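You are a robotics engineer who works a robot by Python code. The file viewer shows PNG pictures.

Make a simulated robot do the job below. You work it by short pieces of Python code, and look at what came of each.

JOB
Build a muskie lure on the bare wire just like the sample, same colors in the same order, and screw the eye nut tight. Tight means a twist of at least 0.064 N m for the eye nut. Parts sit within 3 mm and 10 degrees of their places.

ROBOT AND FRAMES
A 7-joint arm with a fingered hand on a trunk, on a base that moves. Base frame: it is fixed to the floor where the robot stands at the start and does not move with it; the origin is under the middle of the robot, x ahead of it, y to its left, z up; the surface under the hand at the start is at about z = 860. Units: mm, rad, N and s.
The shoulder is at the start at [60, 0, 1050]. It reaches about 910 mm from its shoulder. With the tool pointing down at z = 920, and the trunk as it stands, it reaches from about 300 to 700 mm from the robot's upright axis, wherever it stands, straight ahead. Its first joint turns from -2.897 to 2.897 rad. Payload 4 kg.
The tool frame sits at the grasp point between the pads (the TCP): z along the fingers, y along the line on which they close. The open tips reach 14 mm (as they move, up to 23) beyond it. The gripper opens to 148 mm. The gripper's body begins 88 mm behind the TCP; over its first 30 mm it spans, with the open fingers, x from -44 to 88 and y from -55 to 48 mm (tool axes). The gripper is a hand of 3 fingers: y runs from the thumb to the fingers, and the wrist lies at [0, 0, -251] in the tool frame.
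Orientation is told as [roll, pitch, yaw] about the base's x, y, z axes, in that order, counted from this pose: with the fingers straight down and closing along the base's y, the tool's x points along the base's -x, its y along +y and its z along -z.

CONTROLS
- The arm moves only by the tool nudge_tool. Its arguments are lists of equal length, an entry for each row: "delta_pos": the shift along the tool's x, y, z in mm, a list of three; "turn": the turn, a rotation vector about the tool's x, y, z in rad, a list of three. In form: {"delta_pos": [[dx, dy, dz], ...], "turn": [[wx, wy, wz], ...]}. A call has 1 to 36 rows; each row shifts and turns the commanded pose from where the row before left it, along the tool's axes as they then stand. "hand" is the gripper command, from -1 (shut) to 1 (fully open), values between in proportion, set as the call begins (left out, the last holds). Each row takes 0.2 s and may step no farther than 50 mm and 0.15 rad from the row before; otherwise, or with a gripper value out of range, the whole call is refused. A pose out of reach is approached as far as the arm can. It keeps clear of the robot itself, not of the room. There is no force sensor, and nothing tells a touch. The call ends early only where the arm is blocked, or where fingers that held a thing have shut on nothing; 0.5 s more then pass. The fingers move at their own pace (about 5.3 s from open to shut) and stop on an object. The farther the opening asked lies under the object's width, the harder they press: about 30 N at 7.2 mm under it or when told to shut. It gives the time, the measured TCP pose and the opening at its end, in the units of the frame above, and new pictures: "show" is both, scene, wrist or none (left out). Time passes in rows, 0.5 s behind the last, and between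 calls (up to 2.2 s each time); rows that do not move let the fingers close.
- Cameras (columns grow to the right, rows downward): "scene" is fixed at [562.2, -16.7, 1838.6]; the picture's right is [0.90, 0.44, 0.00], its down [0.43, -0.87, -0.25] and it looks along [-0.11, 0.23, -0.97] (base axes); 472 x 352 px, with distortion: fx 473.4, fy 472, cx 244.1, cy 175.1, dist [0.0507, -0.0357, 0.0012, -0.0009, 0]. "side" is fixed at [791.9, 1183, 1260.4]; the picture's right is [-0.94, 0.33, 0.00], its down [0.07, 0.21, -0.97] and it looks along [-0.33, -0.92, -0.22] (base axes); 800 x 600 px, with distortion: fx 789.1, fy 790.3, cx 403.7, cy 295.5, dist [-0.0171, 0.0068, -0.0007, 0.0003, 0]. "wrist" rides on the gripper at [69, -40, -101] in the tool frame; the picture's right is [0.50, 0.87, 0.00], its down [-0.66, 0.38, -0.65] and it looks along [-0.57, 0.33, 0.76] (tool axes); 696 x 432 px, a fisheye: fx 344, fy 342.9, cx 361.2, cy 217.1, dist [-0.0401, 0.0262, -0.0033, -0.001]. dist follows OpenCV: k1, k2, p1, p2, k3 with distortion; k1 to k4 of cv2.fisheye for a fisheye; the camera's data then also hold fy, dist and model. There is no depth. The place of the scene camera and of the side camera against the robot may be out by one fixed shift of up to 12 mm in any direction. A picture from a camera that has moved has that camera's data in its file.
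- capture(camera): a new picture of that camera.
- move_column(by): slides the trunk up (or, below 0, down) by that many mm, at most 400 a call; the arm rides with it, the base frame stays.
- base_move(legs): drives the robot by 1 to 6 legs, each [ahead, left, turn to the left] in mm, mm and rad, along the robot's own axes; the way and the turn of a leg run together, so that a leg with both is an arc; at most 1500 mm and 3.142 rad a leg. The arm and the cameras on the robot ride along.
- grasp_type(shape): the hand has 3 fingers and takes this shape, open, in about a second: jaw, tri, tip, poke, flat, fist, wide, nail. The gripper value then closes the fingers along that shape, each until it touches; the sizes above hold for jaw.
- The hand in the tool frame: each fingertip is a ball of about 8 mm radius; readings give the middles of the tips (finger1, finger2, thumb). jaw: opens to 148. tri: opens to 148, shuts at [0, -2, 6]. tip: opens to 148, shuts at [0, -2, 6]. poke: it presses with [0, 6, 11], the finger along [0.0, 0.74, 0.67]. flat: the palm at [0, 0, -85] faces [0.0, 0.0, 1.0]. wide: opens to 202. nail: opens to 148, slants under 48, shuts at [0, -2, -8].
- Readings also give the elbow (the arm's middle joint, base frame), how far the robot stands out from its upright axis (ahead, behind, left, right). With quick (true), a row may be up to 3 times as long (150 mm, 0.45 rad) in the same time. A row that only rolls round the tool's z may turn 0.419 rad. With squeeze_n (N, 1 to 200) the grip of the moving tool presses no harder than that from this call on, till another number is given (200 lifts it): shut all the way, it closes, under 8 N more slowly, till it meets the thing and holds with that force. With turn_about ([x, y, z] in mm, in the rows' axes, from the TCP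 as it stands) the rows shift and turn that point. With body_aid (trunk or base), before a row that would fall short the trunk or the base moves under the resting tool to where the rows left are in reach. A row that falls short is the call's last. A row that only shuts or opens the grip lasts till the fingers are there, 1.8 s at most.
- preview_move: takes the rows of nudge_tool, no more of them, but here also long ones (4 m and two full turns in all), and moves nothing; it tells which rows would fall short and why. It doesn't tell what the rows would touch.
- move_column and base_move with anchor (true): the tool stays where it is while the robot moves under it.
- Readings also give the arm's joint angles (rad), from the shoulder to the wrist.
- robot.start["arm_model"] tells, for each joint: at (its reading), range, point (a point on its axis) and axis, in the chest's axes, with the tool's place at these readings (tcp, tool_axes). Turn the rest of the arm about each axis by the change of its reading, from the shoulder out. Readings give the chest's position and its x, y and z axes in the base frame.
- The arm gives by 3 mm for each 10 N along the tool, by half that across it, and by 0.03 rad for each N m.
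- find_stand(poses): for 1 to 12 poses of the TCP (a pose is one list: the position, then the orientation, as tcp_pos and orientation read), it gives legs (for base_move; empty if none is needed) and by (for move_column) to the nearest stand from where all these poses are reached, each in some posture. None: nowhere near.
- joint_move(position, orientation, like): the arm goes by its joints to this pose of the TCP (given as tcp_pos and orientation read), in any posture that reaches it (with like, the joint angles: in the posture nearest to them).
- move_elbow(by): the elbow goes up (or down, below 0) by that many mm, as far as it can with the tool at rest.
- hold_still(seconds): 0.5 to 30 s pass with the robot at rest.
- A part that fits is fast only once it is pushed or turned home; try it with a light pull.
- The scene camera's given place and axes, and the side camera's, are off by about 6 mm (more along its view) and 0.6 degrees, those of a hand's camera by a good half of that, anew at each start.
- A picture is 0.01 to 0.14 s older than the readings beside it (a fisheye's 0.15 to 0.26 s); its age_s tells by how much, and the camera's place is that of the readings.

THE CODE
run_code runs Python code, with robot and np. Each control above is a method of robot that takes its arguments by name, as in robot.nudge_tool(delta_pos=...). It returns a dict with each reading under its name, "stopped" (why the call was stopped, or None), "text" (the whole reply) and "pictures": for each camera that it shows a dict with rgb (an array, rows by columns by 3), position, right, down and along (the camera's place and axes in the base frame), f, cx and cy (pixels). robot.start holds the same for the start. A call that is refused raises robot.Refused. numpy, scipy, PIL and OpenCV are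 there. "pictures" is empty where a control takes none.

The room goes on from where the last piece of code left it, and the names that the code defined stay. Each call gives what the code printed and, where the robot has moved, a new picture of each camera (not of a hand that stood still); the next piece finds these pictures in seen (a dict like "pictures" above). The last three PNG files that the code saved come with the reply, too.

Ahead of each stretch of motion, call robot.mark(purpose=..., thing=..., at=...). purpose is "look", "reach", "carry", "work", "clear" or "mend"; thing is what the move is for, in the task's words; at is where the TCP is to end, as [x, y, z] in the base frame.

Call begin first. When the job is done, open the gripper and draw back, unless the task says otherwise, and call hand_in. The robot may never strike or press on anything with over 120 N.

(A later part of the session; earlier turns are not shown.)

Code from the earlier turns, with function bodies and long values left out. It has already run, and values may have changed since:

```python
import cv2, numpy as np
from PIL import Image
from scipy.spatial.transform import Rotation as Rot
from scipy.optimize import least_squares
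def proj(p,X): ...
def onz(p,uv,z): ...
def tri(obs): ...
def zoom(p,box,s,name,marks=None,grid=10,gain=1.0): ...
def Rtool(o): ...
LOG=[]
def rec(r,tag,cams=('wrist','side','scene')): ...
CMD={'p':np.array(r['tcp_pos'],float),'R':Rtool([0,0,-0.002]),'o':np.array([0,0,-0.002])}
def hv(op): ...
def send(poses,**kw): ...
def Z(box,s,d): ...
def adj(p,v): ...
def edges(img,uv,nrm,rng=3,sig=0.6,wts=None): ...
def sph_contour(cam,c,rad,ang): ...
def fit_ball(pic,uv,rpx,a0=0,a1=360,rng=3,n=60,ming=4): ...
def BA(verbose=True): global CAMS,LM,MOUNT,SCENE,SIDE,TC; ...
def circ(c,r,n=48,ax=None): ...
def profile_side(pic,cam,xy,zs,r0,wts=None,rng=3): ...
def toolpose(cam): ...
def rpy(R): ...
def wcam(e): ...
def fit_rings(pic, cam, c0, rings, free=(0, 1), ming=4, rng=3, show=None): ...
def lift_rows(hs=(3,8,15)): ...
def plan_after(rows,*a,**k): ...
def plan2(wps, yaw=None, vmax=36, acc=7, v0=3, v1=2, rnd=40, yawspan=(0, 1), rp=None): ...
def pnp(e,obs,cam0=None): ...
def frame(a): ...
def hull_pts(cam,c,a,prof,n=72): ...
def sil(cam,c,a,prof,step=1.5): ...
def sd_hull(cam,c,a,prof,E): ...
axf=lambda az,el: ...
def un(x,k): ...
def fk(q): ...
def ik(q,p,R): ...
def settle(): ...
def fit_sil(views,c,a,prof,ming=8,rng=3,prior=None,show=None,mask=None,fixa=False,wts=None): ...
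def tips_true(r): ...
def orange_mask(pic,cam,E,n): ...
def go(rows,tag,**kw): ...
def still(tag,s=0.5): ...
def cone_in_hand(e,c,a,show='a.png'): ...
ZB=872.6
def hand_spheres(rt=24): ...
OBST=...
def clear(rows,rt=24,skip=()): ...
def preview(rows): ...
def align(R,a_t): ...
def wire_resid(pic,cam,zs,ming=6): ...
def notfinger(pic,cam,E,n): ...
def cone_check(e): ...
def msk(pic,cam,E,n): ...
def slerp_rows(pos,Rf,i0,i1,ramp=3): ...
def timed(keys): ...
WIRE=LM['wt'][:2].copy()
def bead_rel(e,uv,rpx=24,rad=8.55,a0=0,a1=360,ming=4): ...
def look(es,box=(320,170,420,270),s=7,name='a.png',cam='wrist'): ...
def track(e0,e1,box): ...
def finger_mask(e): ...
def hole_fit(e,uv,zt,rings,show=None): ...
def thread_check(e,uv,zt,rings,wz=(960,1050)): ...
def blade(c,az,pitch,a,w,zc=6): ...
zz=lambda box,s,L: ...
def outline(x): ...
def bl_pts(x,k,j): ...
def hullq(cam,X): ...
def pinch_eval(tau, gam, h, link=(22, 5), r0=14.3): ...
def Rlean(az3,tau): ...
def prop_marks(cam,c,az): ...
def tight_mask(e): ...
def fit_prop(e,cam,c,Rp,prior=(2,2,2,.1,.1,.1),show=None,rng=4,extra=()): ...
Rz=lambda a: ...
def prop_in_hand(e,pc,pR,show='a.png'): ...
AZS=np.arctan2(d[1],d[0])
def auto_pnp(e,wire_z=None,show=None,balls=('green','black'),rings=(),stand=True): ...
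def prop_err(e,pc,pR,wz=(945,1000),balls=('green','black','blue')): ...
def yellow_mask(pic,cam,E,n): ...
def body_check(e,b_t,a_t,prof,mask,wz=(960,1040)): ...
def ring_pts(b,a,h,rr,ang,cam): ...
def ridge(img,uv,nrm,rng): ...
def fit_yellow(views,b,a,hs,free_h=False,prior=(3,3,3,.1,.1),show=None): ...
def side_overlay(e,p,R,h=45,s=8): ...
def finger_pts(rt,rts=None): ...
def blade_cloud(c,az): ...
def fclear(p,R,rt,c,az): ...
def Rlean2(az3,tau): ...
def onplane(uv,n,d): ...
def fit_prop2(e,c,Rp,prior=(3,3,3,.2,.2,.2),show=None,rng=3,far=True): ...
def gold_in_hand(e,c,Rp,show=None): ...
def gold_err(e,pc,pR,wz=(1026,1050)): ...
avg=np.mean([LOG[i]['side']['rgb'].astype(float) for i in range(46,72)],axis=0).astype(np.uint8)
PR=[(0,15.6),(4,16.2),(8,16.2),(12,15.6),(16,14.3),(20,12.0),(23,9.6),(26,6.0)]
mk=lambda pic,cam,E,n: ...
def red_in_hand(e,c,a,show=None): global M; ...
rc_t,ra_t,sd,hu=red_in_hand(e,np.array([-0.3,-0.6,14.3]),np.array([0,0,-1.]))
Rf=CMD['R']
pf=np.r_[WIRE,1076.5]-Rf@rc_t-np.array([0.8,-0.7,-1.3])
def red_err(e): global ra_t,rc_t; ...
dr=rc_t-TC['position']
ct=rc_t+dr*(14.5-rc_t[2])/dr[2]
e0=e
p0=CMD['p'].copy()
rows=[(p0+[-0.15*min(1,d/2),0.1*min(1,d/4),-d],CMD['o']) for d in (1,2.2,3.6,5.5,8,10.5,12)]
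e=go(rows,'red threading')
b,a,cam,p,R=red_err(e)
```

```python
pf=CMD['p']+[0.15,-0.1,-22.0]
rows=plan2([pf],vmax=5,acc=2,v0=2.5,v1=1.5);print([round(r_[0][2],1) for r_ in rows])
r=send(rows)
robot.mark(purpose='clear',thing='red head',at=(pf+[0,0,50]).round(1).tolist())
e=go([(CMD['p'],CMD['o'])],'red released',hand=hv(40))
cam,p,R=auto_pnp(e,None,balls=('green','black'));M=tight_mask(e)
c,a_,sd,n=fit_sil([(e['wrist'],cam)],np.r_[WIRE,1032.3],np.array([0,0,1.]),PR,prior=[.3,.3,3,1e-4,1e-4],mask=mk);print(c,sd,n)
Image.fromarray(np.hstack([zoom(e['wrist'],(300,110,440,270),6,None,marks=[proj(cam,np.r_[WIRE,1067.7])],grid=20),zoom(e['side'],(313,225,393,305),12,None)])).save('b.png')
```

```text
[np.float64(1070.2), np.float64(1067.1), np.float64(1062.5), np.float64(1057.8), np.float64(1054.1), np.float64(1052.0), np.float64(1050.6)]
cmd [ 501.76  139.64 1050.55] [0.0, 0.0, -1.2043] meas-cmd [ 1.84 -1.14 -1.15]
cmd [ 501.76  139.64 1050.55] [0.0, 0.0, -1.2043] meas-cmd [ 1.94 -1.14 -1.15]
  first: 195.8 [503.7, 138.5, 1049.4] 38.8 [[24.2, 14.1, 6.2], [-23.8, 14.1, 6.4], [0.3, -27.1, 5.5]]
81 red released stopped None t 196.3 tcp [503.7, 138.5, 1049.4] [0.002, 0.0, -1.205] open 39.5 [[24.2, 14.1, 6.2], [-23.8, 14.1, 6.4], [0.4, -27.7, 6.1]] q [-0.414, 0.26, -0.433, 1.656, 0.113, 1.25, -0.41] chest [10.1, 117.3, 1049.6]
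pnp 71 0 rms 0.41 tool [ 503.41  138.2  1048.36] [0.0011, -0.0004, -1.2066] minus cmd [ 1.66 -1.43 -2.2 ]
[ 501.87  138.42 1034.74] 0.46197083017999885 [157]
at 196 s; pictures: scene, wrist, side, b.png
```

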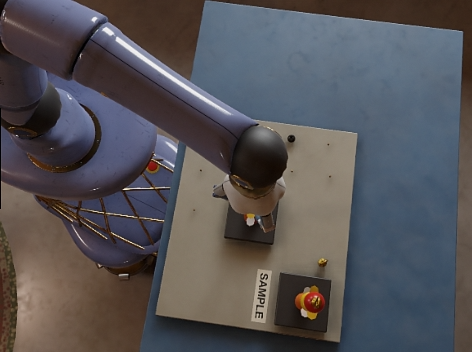

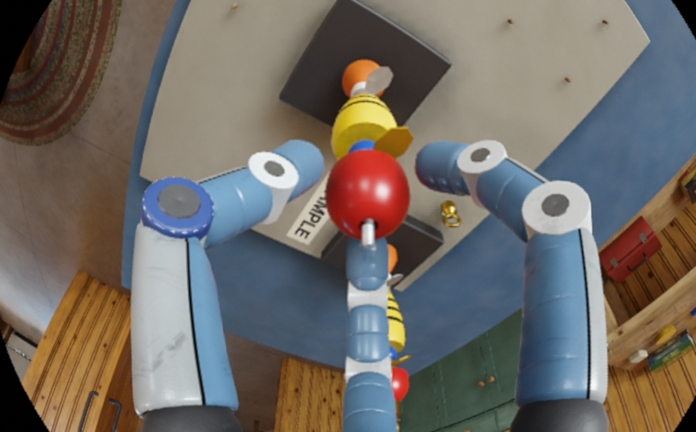

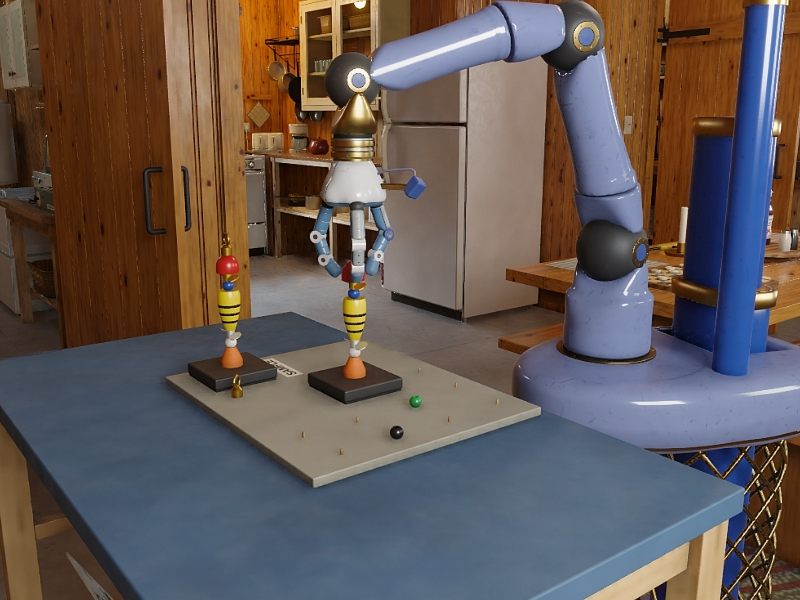

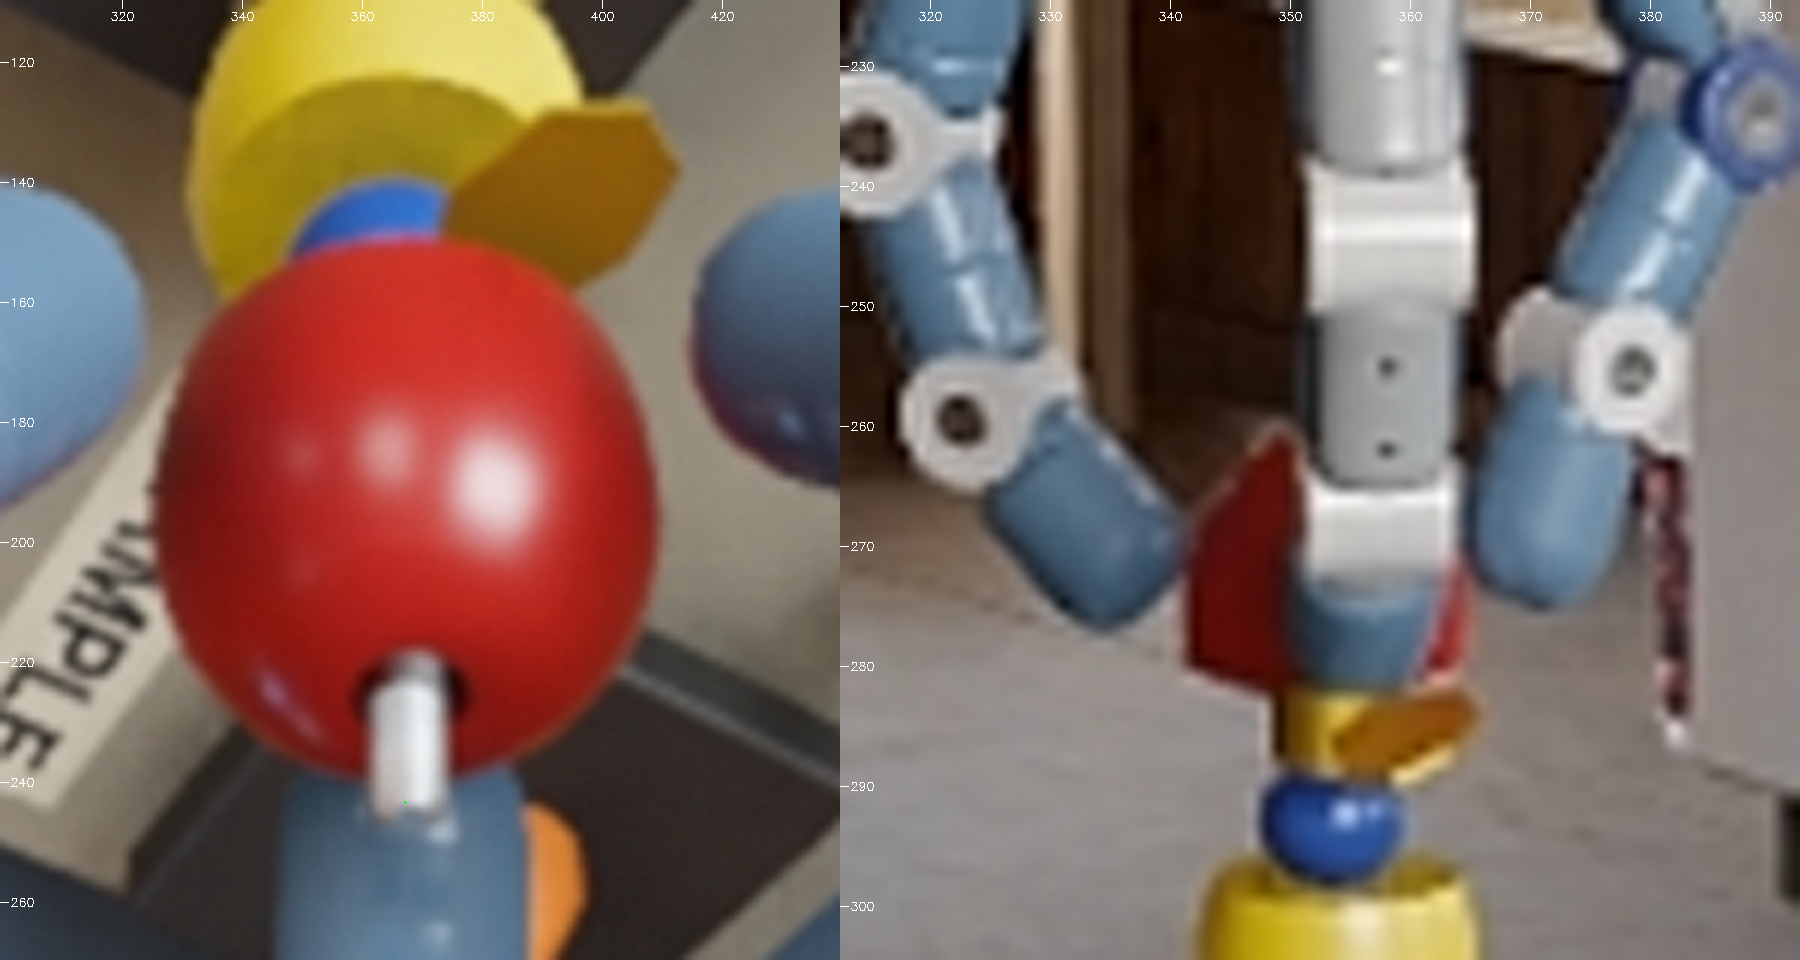

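```python
NU=np.array([665.,115.,ZB]);NV={}
ims=[]
for i in (50,57,59,60,63,71):
    cm=auto_pnp(LOG[i],None,balls=('green','black'))[0];NV[i]=cm;u=proj(cm,NU+[0,0,17]).round()
    ims.append(zoom(LOG[i]['wrist'],(u[0]-40,u[1]-40,u[0]+40,u[1]+40),7,None,grid=10,marks=proj(cm,np.vstack([circ(NU,7.5,24),circ(NU+[0,0,13],7.5,24)]))))
Image.fromarray(np.vstack([np.hstack(ims[:3]),np.hstack(ims[3:])])).save('a.png')
```

```text
pnp 39 0 rms 0.38 tool [622.96 354.91 873.45] [0.0007, 0.0001, -0.9548] minus cmd [ 1.04 -1.95 -1.2 ]
pnp 39 1 rms 0.48 tool [ 504.3   137.98 1009.22] [-0.0001, 0.0005, -0.9535] minus cmd [ 1.18 -0.86 -1.3 ]
pnp 58 1 rms 0.49 tool [574.3  154.94 907.42] [-0.0148, -0.0603, -2.594] minus cmd [-1.96 -1.57 -1.87]
pnp 56 1 rms 0.59 tool [575.54 154.69 896.15] [-0.0148, -0.0589, -2.5938] minus cmd [-2.73 -2.65 -0.9 ]
pnp 74 0 rms 0.39 tool [588.85 175.51 893.95] [0.0734, -0.1186, -1.8045] minus cmd [-0.48 -1.09 -0.51]
pnp 73 0 rms 0.39 tool [ 501.11  131.08 1039.58] [0.2147, -0.2687, -2.2499] minus cmd [ 0.12 -2.   -0.34]
at 196 s; pictures: a.png
```

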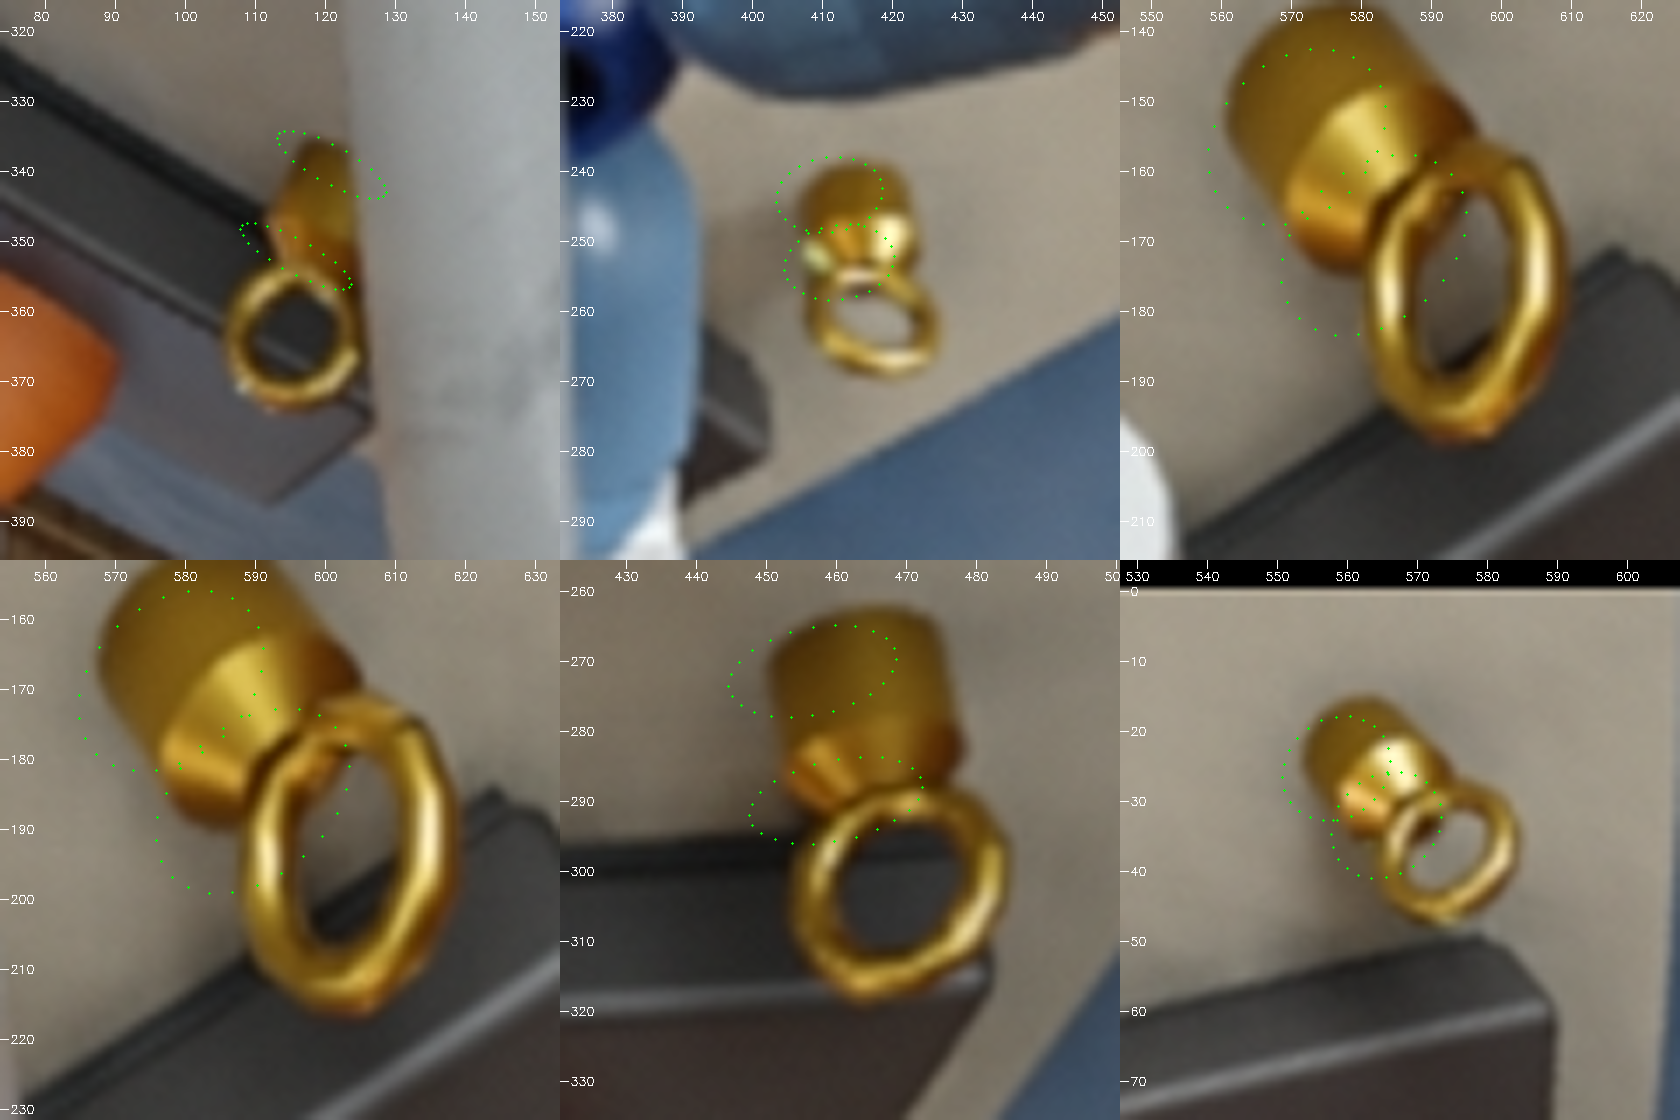

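```python
NP_=np.array([7.8,12.5,3.5,17.,25.,8.,1.7])
def nut_prof(P_): return [(0,P_[0]),(P_[1],P_[0]),(P_[3],P_[2])]
def nut_ring(c,Rn,P_,n=72):
    t=np.linspace(0,2*np.pi,n,endpoint=False);return c+np.c_[P_[5]*np.cos(t),0*t,P_[4]+P_[5]*np.sin(t)]@Rn.T
def poly_d(uv,Q):
    A=Q;B=np.roll(Q,-1,0);d=B-A;t=np.clip(((uv[:,None]-A)*d).sum(2)/((d*d).sum(1)+1e-12),0,1);D=np.linalg.norm(uv[:,None]-A-t[...,None]*d,axis=2);return D
def nut_sd(cam,c,Rn,P_,uv):
    X=nut_ring(c,Rn,P_,48);Q=proj(cam,X);rp=P_[6]*cam['f']/np.linalg.norm(X-cam['position'],axis=1)
    return np.minimum((poly_d(uv,Q)-rp).min(1),sd_hull(cam,c,Rn[:,2],nut_prof(P_),uv))
def goldness(rgb):
    f=rgb.astype(float);s=(f[...,0]-f[...,2])/(f[...,0]+15);return np.clip((s-.25)/.3,0,1)
def grid_around(cam,c,h):
    u=proj(cam,c).round().astype(int);yy,xx=np.mgrid[max(0,u[1]-h):u[1]+h,u[0]-h:u[0]+h];return np.c_[xx.ravel(),yy.ravel()]
V=[(LOG[i]['wrist']['rgb'],NV[i]) for i in (57,59,60,63,71)]+[(avg,SIDE)]
c0=np.array([668.5,118.,ZB]);D=[]
for rgb,cm in V:
    h=int(24*cm['f']/np.linalg.norm(c0-cm['position']));g=grid_around(cm,c0+[0,0,17],h);D.append((cm,g.astype(float),goldness(rgb)[g[:,1],g[:,0]]))
def f(x,w): return np.concatenate([1/(1+np.exp(np.clip(nut_sd(cm,np.r_[x[:2],ZB],Rz(x[2]),x[3:],g)/w,-30,30)))-v for cm,g,v in D])
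best=min([(np.sum(f(np.r_[c0[:2],az,NP_],1)**2),az) for az in np.radians(np.arange(0,180,10))]);print(best)
x=np.r_[c0[:2],best[1],NP_]
for w in (1,.45):s=least_squares(f,x,args=(w,),x_scale=[1,1,.1]+[1]*7,diff_step=None,max_nfev=15);x=s.x
print(x,np.degrees(x[2]),s.cost);NU=np.r_[x[:2],ZB];NAZ=x[2];NP_=x[3:]
def nut_marks(cam,c,Rn): return np.vstack([sil(cam,c,Rn[:,2],nut_prof(NP_))[0],proj(cam,nut_ring(c,Rn,NP_,36))])
ims=[]
for rgb,cm in V:
    u=proj(cm,NU+[0,0,17]).round();ims.append(zoom(rgb,(u[0]-40,u[1]-40,u[0]+40,u[1]+40),7,None,grid=10,marks=nut_marks(cm,NU,Rz(NAZ))))
Image.fromarray(np.vstack([np.hstack(ims[:3]),np.hstack(ims[3:])])).save('a.png')
```

```text
(np.float64(1620.5305760732333), np.float64(1.0471975511965976))
[667.19 118.02   0.97   7.75  11.24   3.05  15.89  22.48   7.71   2.15] 55.33659873146403 152.61909455556687
at 196 s; pictures: a.png
```

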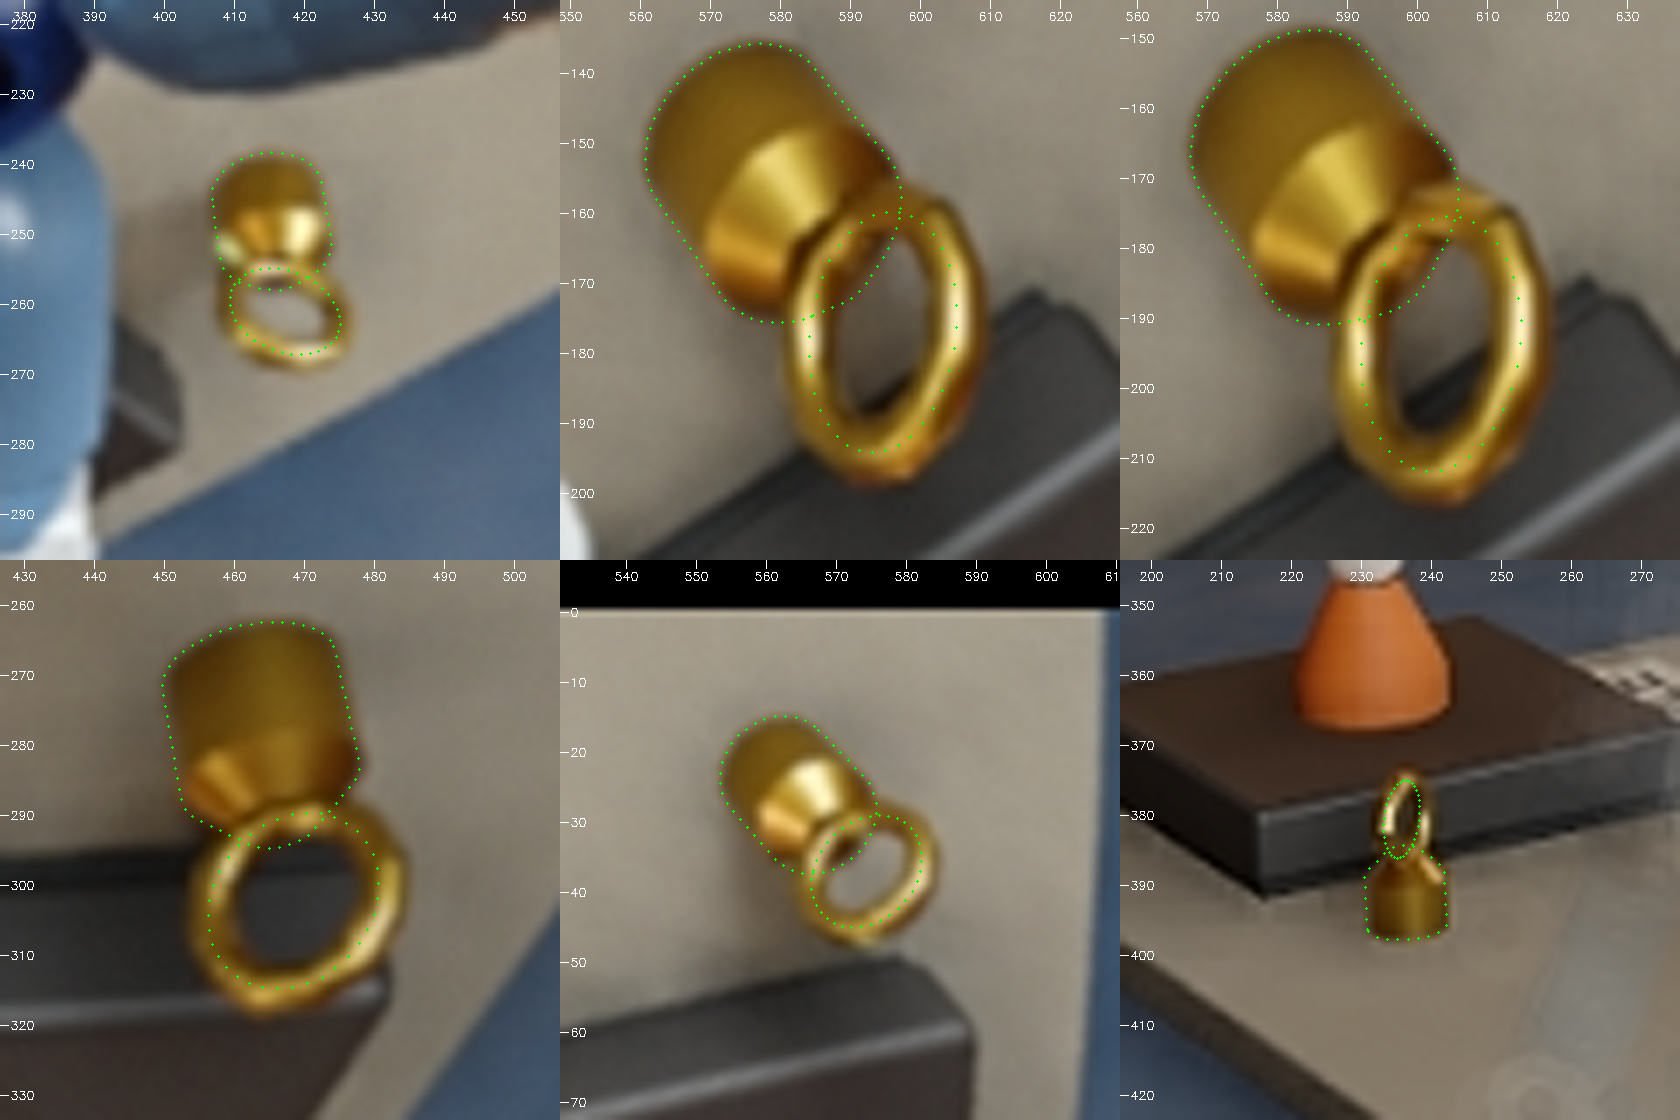

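```python
def finger_pts(rt,rts=None):
    S=[]
    for j,a in enumerate(np.radians([30,150,270])):
        r_=rt if rts is None else rts[j]
        d=np.array([np.cos(a),np.sin(a),0]);l=np.array([-np.sin(a),np.cos(a),0]);tip=d*r_+[0,0,6];kn=d*(r_+16.5)+[0,0,-8.9] if j<2 else d*(r_+12.6)+[0,0,-14.5];pj=d*(39+.55*r_)+[0,0,-41]
        for t in np.linspace(0,1,12):S.append([*(tip*(1-t)+kn*t),8+min(1,t*3),j,t==0])
        for t in np.linspace(0,1,8):S.append([*(kn*(1-t)+pj*t),9.5+t,j,0])
        for s in (-10,10):
            for b_ in np.radians(np.arange(0,360,30)):S.append([*(kn+s*l+8.5*(d*np.cos(b_)+np.array([0,0,np.sin(b_)]))),0.3,j,0])
    return np.array(S,float)
SA=np.array([660.,29.])
ims=[]
for i in (59,63,71):
    m=[]
    for k in range(4):
        n_=axf(AZS+k*np.pi/2,0);t_=np.cross([0,0,1.],n_);m+=[np.r_[SA,892]+50*n_+s*t_ for s in np.linspace(-50,50,21)]
    m+=[np.r_[SA,z] for z in np.linspace(892,1090,30)]
    ims.append(zoom(LOG[i]['wrist'],(300,0,696,432),1.5,None,marks=proj(NV[i],np.array(m)),grid=0))
Image.fromarray(np.hstack(ims)).save('a.png')
def nclear(p,R,rt):
    S=finger_pts(rt);X=p+S[:,:3]@R.T;L=(X[:,:2]-SA)@np.array([[.95,-.312],[.312,.95]]);ds=np.linalg.norm(np.maximum(0,np.c_[np.abs(L)-50,X[:,2]-892.5]),axis=1)-S[:,3]
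    dr=np.linalg.norm(X[:,None]-nut_ring(NU,Rz(NAZ),NP_)[None],axis=2).min(1)-S[:,3]-2
    f=lambda d:[round(float(d[S[:,4]==j].min()),1) for j in range(3)];return f(ds),f(dr)
for yw in range(-75,-14,10):
    R_=Rtool([0,0,np.radians(yw)]);p_=NU+[0,0,15];sv=dict(CMD);CMD.update(p=p_,o=rpy(R_),R=R_);c=clear([(p_,rpy(R_))],19.5);CMD.update(sv)
    print(yw,'stand(open)',nclear(p_,R_,19.5)[0],'ring(closed)',nclear(p_,R_,13)[1],[(k,c[k][0]) for k in ('sample','sprop1','sprop2','wire','yellow')])
Image.fromarray(np.hstack([zoom(LOG[71]['wrist'],(355,230,400,290),14,None),zoom(LOG[48]['wrist'],(342,342,387,402),14,None),zoom(LOG[57]['wrist'],(348,302,393,362),14,None)])).save('b.png')
```

```text
-75 stand(open) [40.6, -5.9, 23.7] ring(closed) [1.4, 4.1, 1.9] [('sample', 25.2), ('sprop1', 26.7), ('sprop2', 15.0), ('wire', 87.0), ('yellow', 73.1)]
-65 stand(open) [42.3, -1.5, 17.9] ring(closed) [1.8, 4.2, 1.1] [('sample', 24.3), ('sprop1', 26.8), ('sprop2', 14.2), ('wire', 73.7), ('yellow', 59.8)]
-55 stand(open) [43.3, 3.1, 12.1] ring(closed) [2.3, 4.1, 0.4] [('sample', 25.1), ('sprop1', 27.4), ('sprop2', 14.9), ('wire', 62.8), ('yellow', 48.9)]
-45 stand(open) [43.8, 8.4, 7.1] ring(closed) [2.9, 3.8, -0.1] [('sample', 25.2), ('sprop1', 18.4), ('sprop2', 15.0), ('wire', 55.8), ('yellow', 42.0)]
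-35 stand(open) [43.7, 13.5, 3.1] ring(closed) [3.4, 3.4, -0.3] [('sample', 21.3), ('sprop1', 10.0), ('sprop2', 14.2), ('wire', 54.1), ('yellow', 40.2)]
-25 stand(open) [43.0, 18.7, 1.9] ring(closed) [3.8, 2.9, -0.1] [('sample', 13.9), ('sprop1', 2.7), ('sprop2', 14.9), ('wire', 57.9), ('yellow', 44.0)]
-15 stand(open) [41.7, 23.3, 0.3] ring(closed) [4.1, 2.3, 0.3] [('sample', 8.6), ('sprop1', -2.5), ('sprop2', 15.0), ('wire', 66.4), ('yellow', 52.5)]
at 196 s; pictures: a.png, b.png
```

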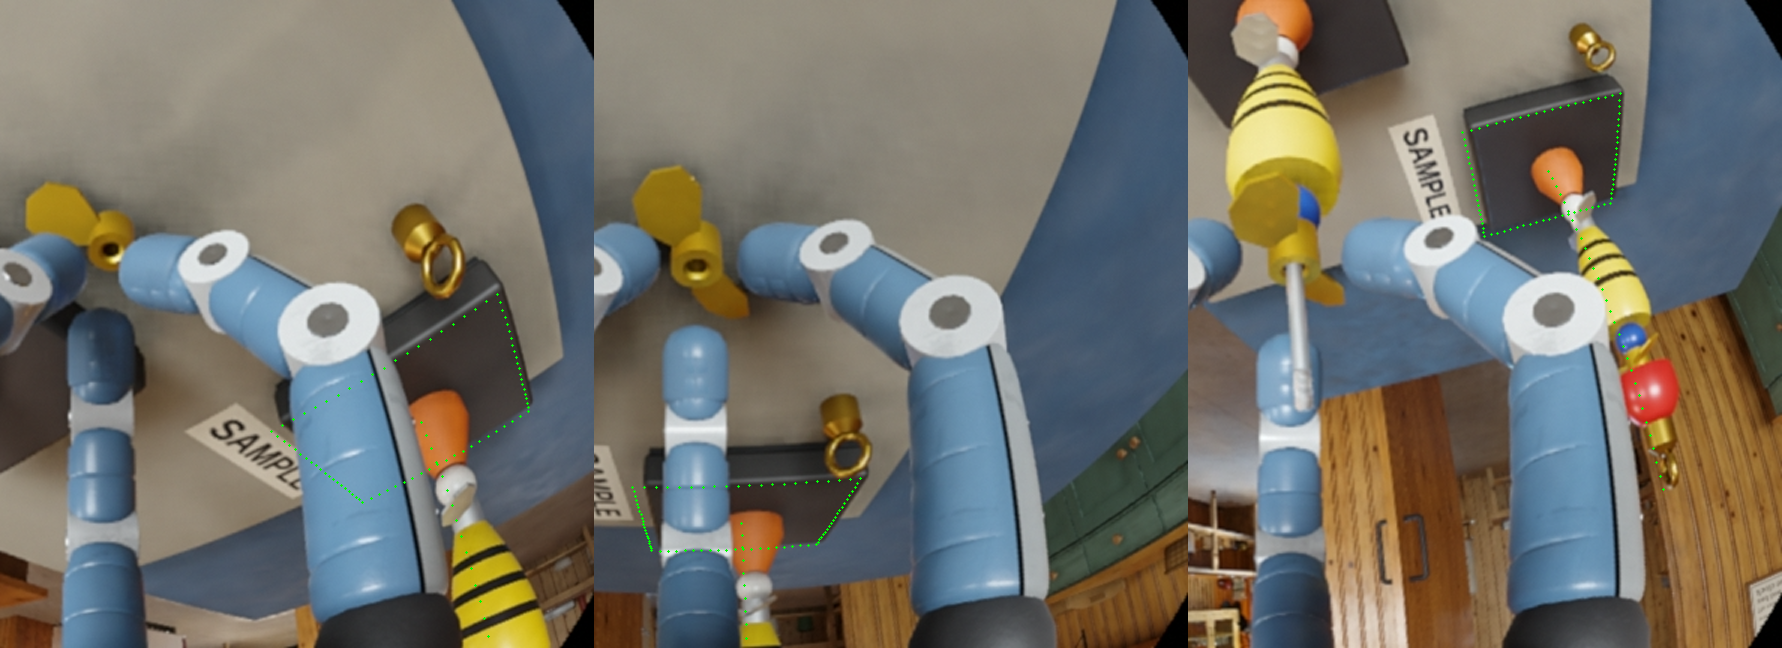

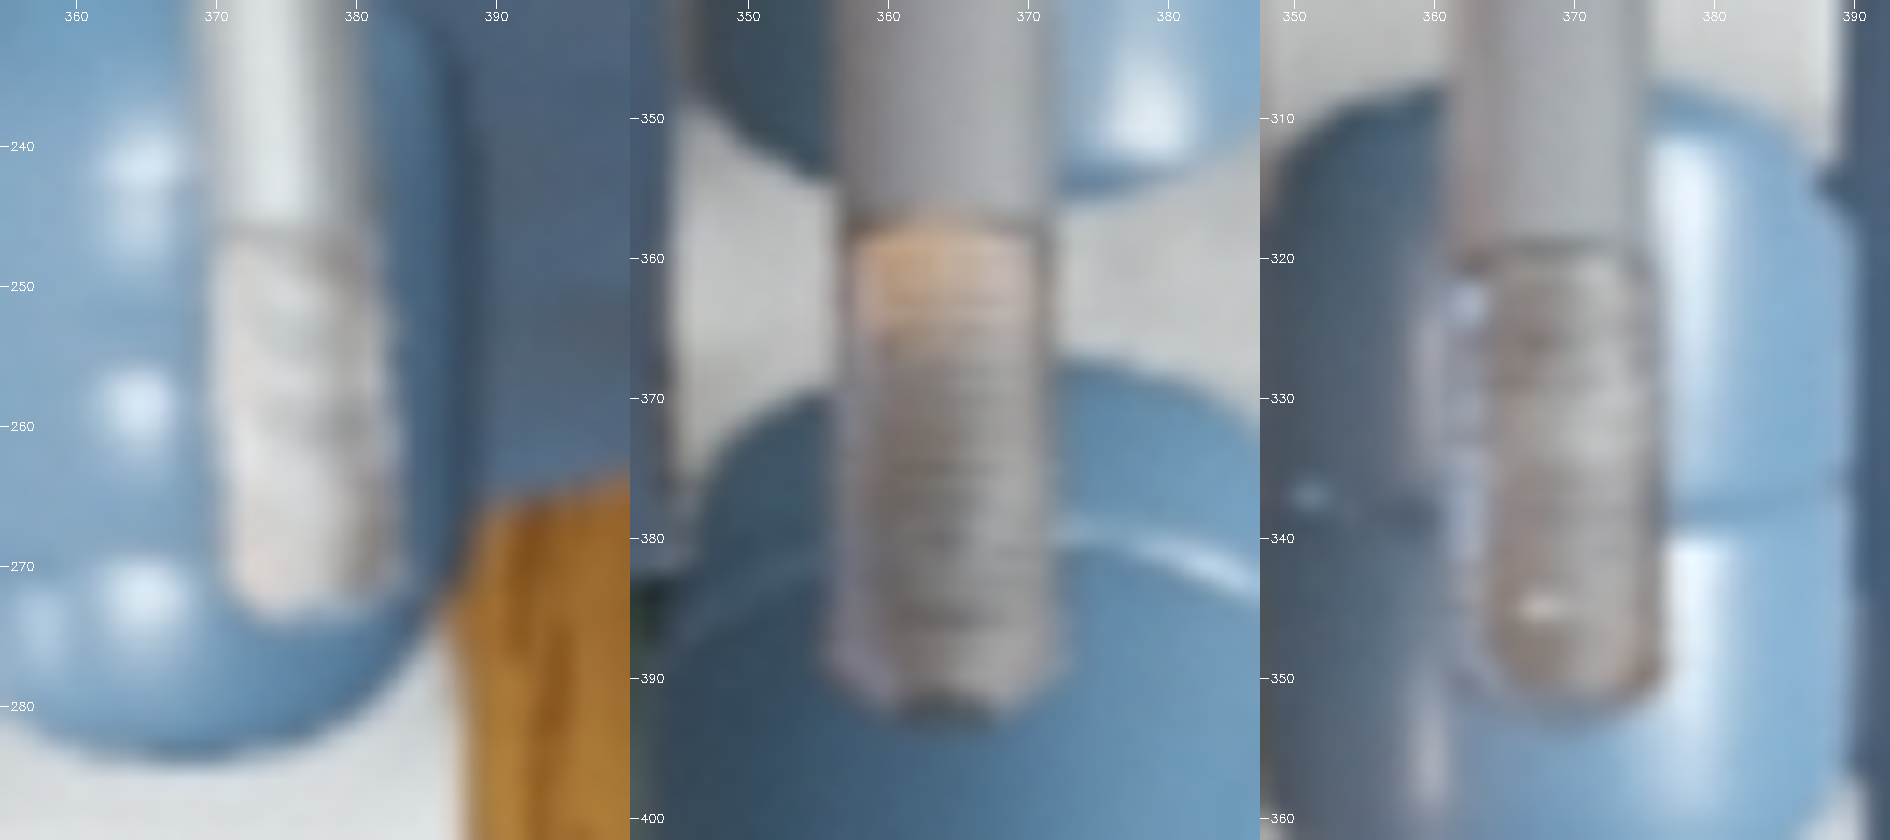

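```python
ob=[]
for i,uv in ((59,(604,324)),(63,(408,396)),(71,(555,141))):
    pass
pts=[]
for i,uv,rp in ((59,(603.5,324),13),(63,(408,394),12)):
    pts.append((NV[i],uv))
for i,uv in ((59,(622,178)),(63,(485,309)),(71,(588,53))): print(i,onz(NV[i],uv,892))
Image.fromarray(np.hstack([zoom(LOG[59]['wrist'],(560,150,680,290),5,None),zoom(LOG[63]['wrist'],(320,270,500,410),5,None),zoom(LOG[71]['wrist'],(475,35,615,175),5,None)])).save('a.png')
```

```text
59 [685.02 107.26 892.  ]
63 [688.42 106.01 892.  ]
71 [688.75 101.8  892.  ]
at 196 s; pictures: none, as the robot has not moved
```

```python
def stand_pts(c,az,hw=50):
    m=[]
    for k in range(4):
        n_=axf(az+k*np.pi/2,0);t_=np.cross([0,0,1.],n_)
        for z in (891.8,872.8): m+=[np.r_[c,z]+hw*n_+s*t_ for s in np.linspace(-50,50,21)]
    return np.array(m+[np.r_[c,z] for z in np.linspace(892,1090,30)])
X,res=tri([(NV[59],(603.5,324)),(NV[63],(408,394)),(NV[57],(333.5,311)),(SIDE,(231,342.5))]);print(X,res)
SA=X[:2]
Image.fromarray(np.hstack([zoom(LOG[i]['wrist'],bx,4,None,marks=proj(NV[i],stand_pts(SA,AZS)),grid=20) for i,bx in ((59,(540,150,680,350)),(63,(320,232,500,432)),(71,(475,35,625,235)))])).save('c.png')
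```

```text
[662.81  35.14 928.86] [array([0.6 , 0.81]), array([-1.08, -2.14]), array([ 0.73, -1.35]), array([-0.73, -1.51])]
at 196 s; pictures: c.png
```

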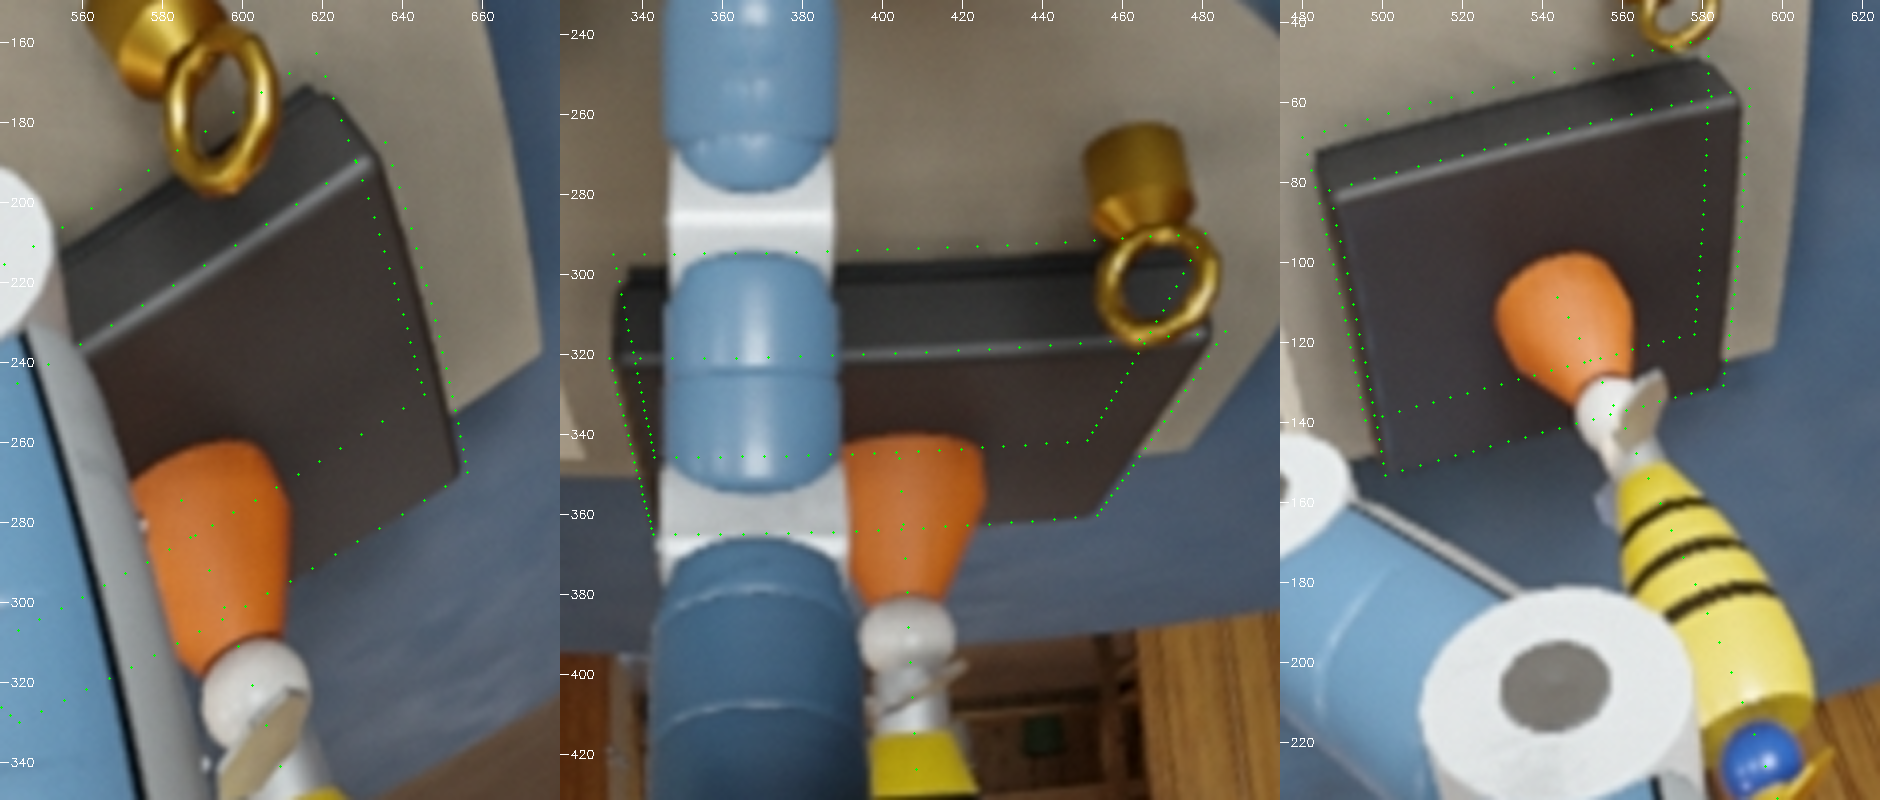

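```python
SA=np.array([662.4,34.6])
OBST['sample']=(SA,890,1092,17);OBST['sprop1']=(SA,938,944,27.5);OBST['sprop2']=(SA,1024,1029,27.5);OBST['redw']=(np.array(WIRE),1033,1043,16.5);OBST['goldw']=(np.array(WIRE),1026,1027,27.5)
def sample_blades(p,R,rt):
    S=hand_spheres(rt);X=p+S[:,:3]@R.T;B=np.vstack([blade_cloud(np.r_[SA,z],108.3) for z in (935,1020.3)]);return round((np.linalg.norm(X[:,None]-B[None],axis=2).min(1)-S[:,3]).min(),1)
for yw in (-55,-50,-46,-42,-38,-156,-160,-164,-168):
    R_=Rtool([0,0,np.radians(yw)]);p_=NU+[0,0,15];sv=dict(CMD);CMD.update(p=p_,o=rpy(R_),R=R_);c=clear([(p_,rpy(R_))],20.5);CMD.update(sv)
    print(yw,'stand(open)',nclear(p_,R_,20.5)[0],'ring(closed)',nclear(p_,R_,13.3)[1],'ring passing',nclear(p_+[0,0,13.5],R_,20.5)[1],c['sample'][0],sample_blades(p_,R_,20.5),min(sample_blades(p_+[0,0,z],R_,20.5) for z in range(0,150,10)))
```

```text
-55 stand(open) [39.7, -2.0, 7.4] ring(closed) [2.5, 4.4, 0.6] ring passing [5.4, 10.7, 3.5] 19.2 17.2 12.9
-50 stand(open) [40.0, -0.2, 4.8] ring(closed) [2.8, 4.3, 0.3] ring passing [6.0, 10.0, 3.2] 20.1 17.6 11.8
-46 stand(open) [40.2, 2.0, 3.1] ring(closed) [3.0, 4.1, 0.2] ring passing [6.5, 9.5, 3.0] 19.9 16.7 11.3
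-42 stand(open) [40.3, 4.1, 2.0] ring(closed) [3.3, 4.0, 0.1] ring passing [7.0, 8.9, 2.9] 19.2 16.1 11.2
-38 stand(open) [40.2, 6.0, 1.2] ring(closed) [3.5, 3.8, -0.0] ring passing [7.5, 8.4, 2.8] 18.8 12.7 11.2
-156 stand(open) [7.1, -2.2, 40.2] ring(closed) [3.7, 1.1, 3.5] ring passing [8.1, 2.8, 7.8] 18.3 11.0 10.2
-160 stand(open) [5.0, -0.3, 40.2] ring(closed) [3.9, 1.2, 3.2] ring passing [8.6, 2.8, 7.2] 19.0 14.4 11.2
-164 stand(open) [3.2, -0.3, 40.2] ring(closed) [4.1, 1.2, 3.0] ring passing [9.2, 2.9, 6.7] 19.6 16.4 11.2
-168 stand(open) [0.9, 0.4, 40.1] ring(closed) [4.2, 1.4, 2.7] ring passing [9.7, 3.1, 6.2] 20.4 17.1 11.5
at 196 s; pictures: none, as the robot has not moved
```

```python
yawn=np.radians(-44);Rn_=Rtool([0,0,yawn]);pn=NU+[0,0,15.2]-Rn_@[0.2,-0.4,0]
ph=pn+[-0.3,1.6,24]
rows=plan2([CMD['p']+[0,0,62],np.r_[590,148,1095],np.r_[ph[:2]+[-3,16],1005],ph+[0,2,25],ph],yaw=yawn,yawspan=(.2,.7),vmax=30,acc=6,rnd=40)
print(len(rows),preview(rows));c=clear(rows,28.5,skip=('nut',));print(c)
print([sample_blades(r_[0],Rtool(r_[1]),28.5) for r_ in rows]);print([np.round(r_[0]).tolist() for r_ in rows]);print(nclear(ph,Rn_,28.5))
```

```text
max step 28.5696437082999 0.07286749627076344
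18 every row is in reach
fingertips at the last pose, as now bent (base frame): [[660.0, 147.0, 905.0], [695.0, 113.0, 905.0], [648.0, 100.0, 905.0]]
{'wire': (15.4, 3), 'sample': (21.3, 17), 'sprop1': (16.4, 17), 'sprop2': (10.9, 17), 'yellow': (21.2, 0), 'green': (170.4, 0), 'black': (203.4, 17), 'pA': (178.7, 0), 'pB': (196.2, 0), 'pC': (217.1, 0), 'pD': (148.8, 17), 'pE': (125.9, 17), 'pF': (242.7, 0), 'pG': (190.5, 17), 'bluew': (22.6, 0), 'silverw': (66.5, 17), 'goldw': (-4.3, 0), 'redw': (1.2, 0), 'board': (23.7, 17), 'stand': (66.8, 17)}
[np.float64(116.9), np.float64(119.0), np.float64(122.7), np.float64(129.4), np.float64(130.8), np.float64(113.8), np.float64(97.5), np.float64(82.4), np.float64(68.2), np.float64(61.0), np.float64(45.8), np.float64(32.1), np.float64(26.3), np.float64(19.5), np.float64(14.2), np.float64(14.8), np.float64(14.0), np.float64(13.5)]
[[502.0, 140.0, 1053.0], [502.0, 140.0, 1059.0], [502.0, 140.0, 1068.0], [502.0, 140.0, 1085.0], [515.0, 141.0, 1105.0], [543.0, 144.0, 1104.0], [570.0, 146.0, 1097.0], [595.0, 146.0, 1084.0], [616.0, 144.0, 1064.0], [634.0, 141.0, 1042.0], [651.0, 138.0, 1020.0], [662.0, 133.0, 994.0], [666.0, 128.0, 966.0], [667.0, 123.0, 942.0], [667.0, 121.0, 927.0], [667.0, 120.0, 918.0], [667.0, 120.0, 914.0], [667.0, 120.0, 912.0]]
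([51.4, 12.2, 12.9], [17.2, 17.0, 11.7])
at 196 s; pictures: scene, wrist, side
```

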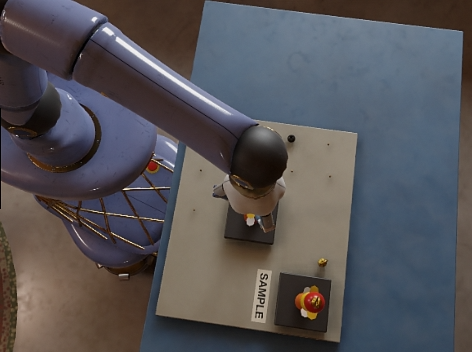

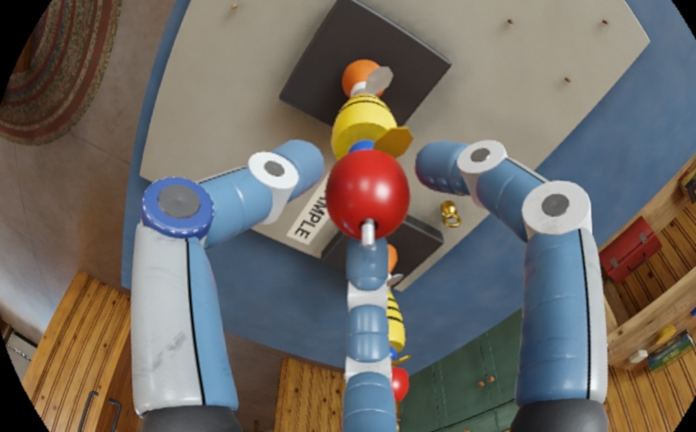

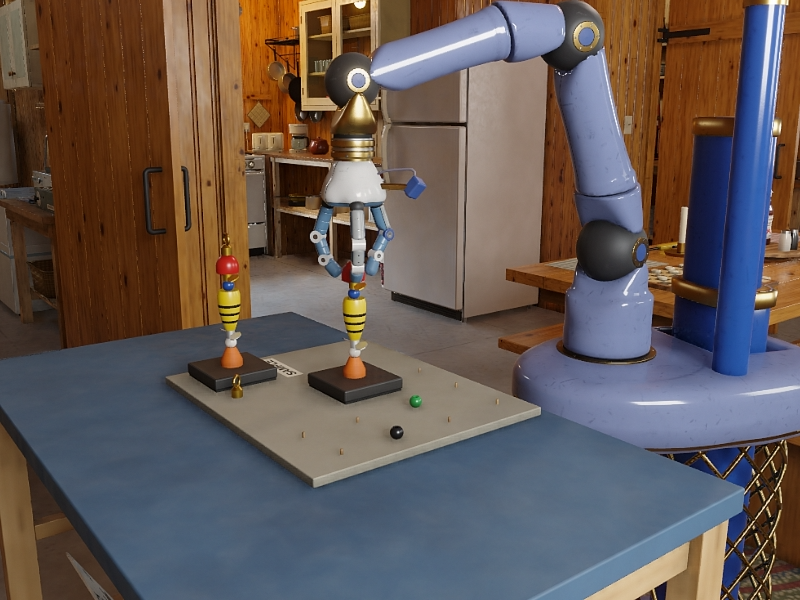

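```python
robot.mark(purpose='reach',thing='eye nut',at=pn.round(1).tolist())
e=go(rows,'hover nut')
cam,p,R=auto_pnp(e,None,balls=('green','black'))
def fit_nut(e,cam,c,Rn,prior,show=None,views=()):
    Mk=tight_mask(e);h=int(25*cam['f']/np.linalg.norm(c-cam['position']));g=grid_around(cam,c+Rn@[0,0,17],h);v=goldness(e['wrist']['rgb'])[g[:,1],g[:,0]]
    rgb=e['wrist']['rgb'].astype(int);blue=cv2.dilate(((rgb[...,2]-rgb[...,0])>12).astype(np.uint8),np.ones((5,5),np.uint8))
    k=~((blue[g[:,1],g[:,0]]>0)&(g[:,1]<200));g=g[k].astype(float);v=v[k]
    def pose(x): Rr=Rot.from_rotvec(x[3:]).as_matrix()@Rn;return c+Rn@[0,0,9]+x[:3]-Rr@[0,0,9],Rr
    x=np.zeros(6)
    for w in (1.5,.5):
        s=least_squares(lambda x:np.r_[1/(1+np.exp(np.clip(nut_sd(cam,*pose(x),NP_,g)/w,-30,30)))-v,x/np.array(prior)],x,x_scale=[1,1,1,.05,.05,.05],max_nfev=12);x=s.x
    cc,Rr=pose(x)
    if show:u=proj(cam,cc+Rr@[0,0,17]).round();zoom(e['wrist'],(u[0]-65,u[1]-65,u[0]+65,u[1]+65),7,show,marks=nut_marks(cam,cc,Rr),grid=20)
    print('nut cost',round(s.cost,1));return cc,Rr
nc,nR=fit_nut(e,cam,NU,Rz(NAZ),(2,2,.001,1e-5,1e-5,.2),show='a.png');print(nc,np.degrees(np.arctan2(nR[1,0],nR[0,0])))
zoom(e['wrist'],(0,0,696,432),2,'b.png',marks=proj(cam,stand_pts(SA,AZS)),grid=0);0
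```

```text
cmd [667.31 119.77 911.8 ] [0.0, 0.0, -0.7679] meas-cmd [ 1.39 -0.87 -0.6 ]
  first: 200.2 [668.7, 118.9, 911.2] 39.5 [[24.2, 14.1, 6.2], [-23.8, 14.1, 6.4], [0.4, -27.7, 6.1]]
82 hover nut stopped None t 200.7 tcp [668.6, 118.7, 911.3] [0.004, -0.002, -0.769] open 39.5 [[24.2, 14.1, 6.2], [-23.8, 14.1, 6.4], [0.4, -27.7, 6.1]] q [-0.152, 0.894, -0.3, 1.04, 0.25, 1.237, -0.923] chest [9.8, 117.4, 1049.4]
pnp 63 0 rms 0.35 tool [668.74 118.42 910.26] [0.0034, 0.0015, -0.7708] minus cmd [ 1.43 -1.35 -1.54]
nut cost 94.4
[667.15 117.87 872.6 ] 52.407288532266115
at 201 s; pictures: scene, wrist, side, a.png, b.png
```

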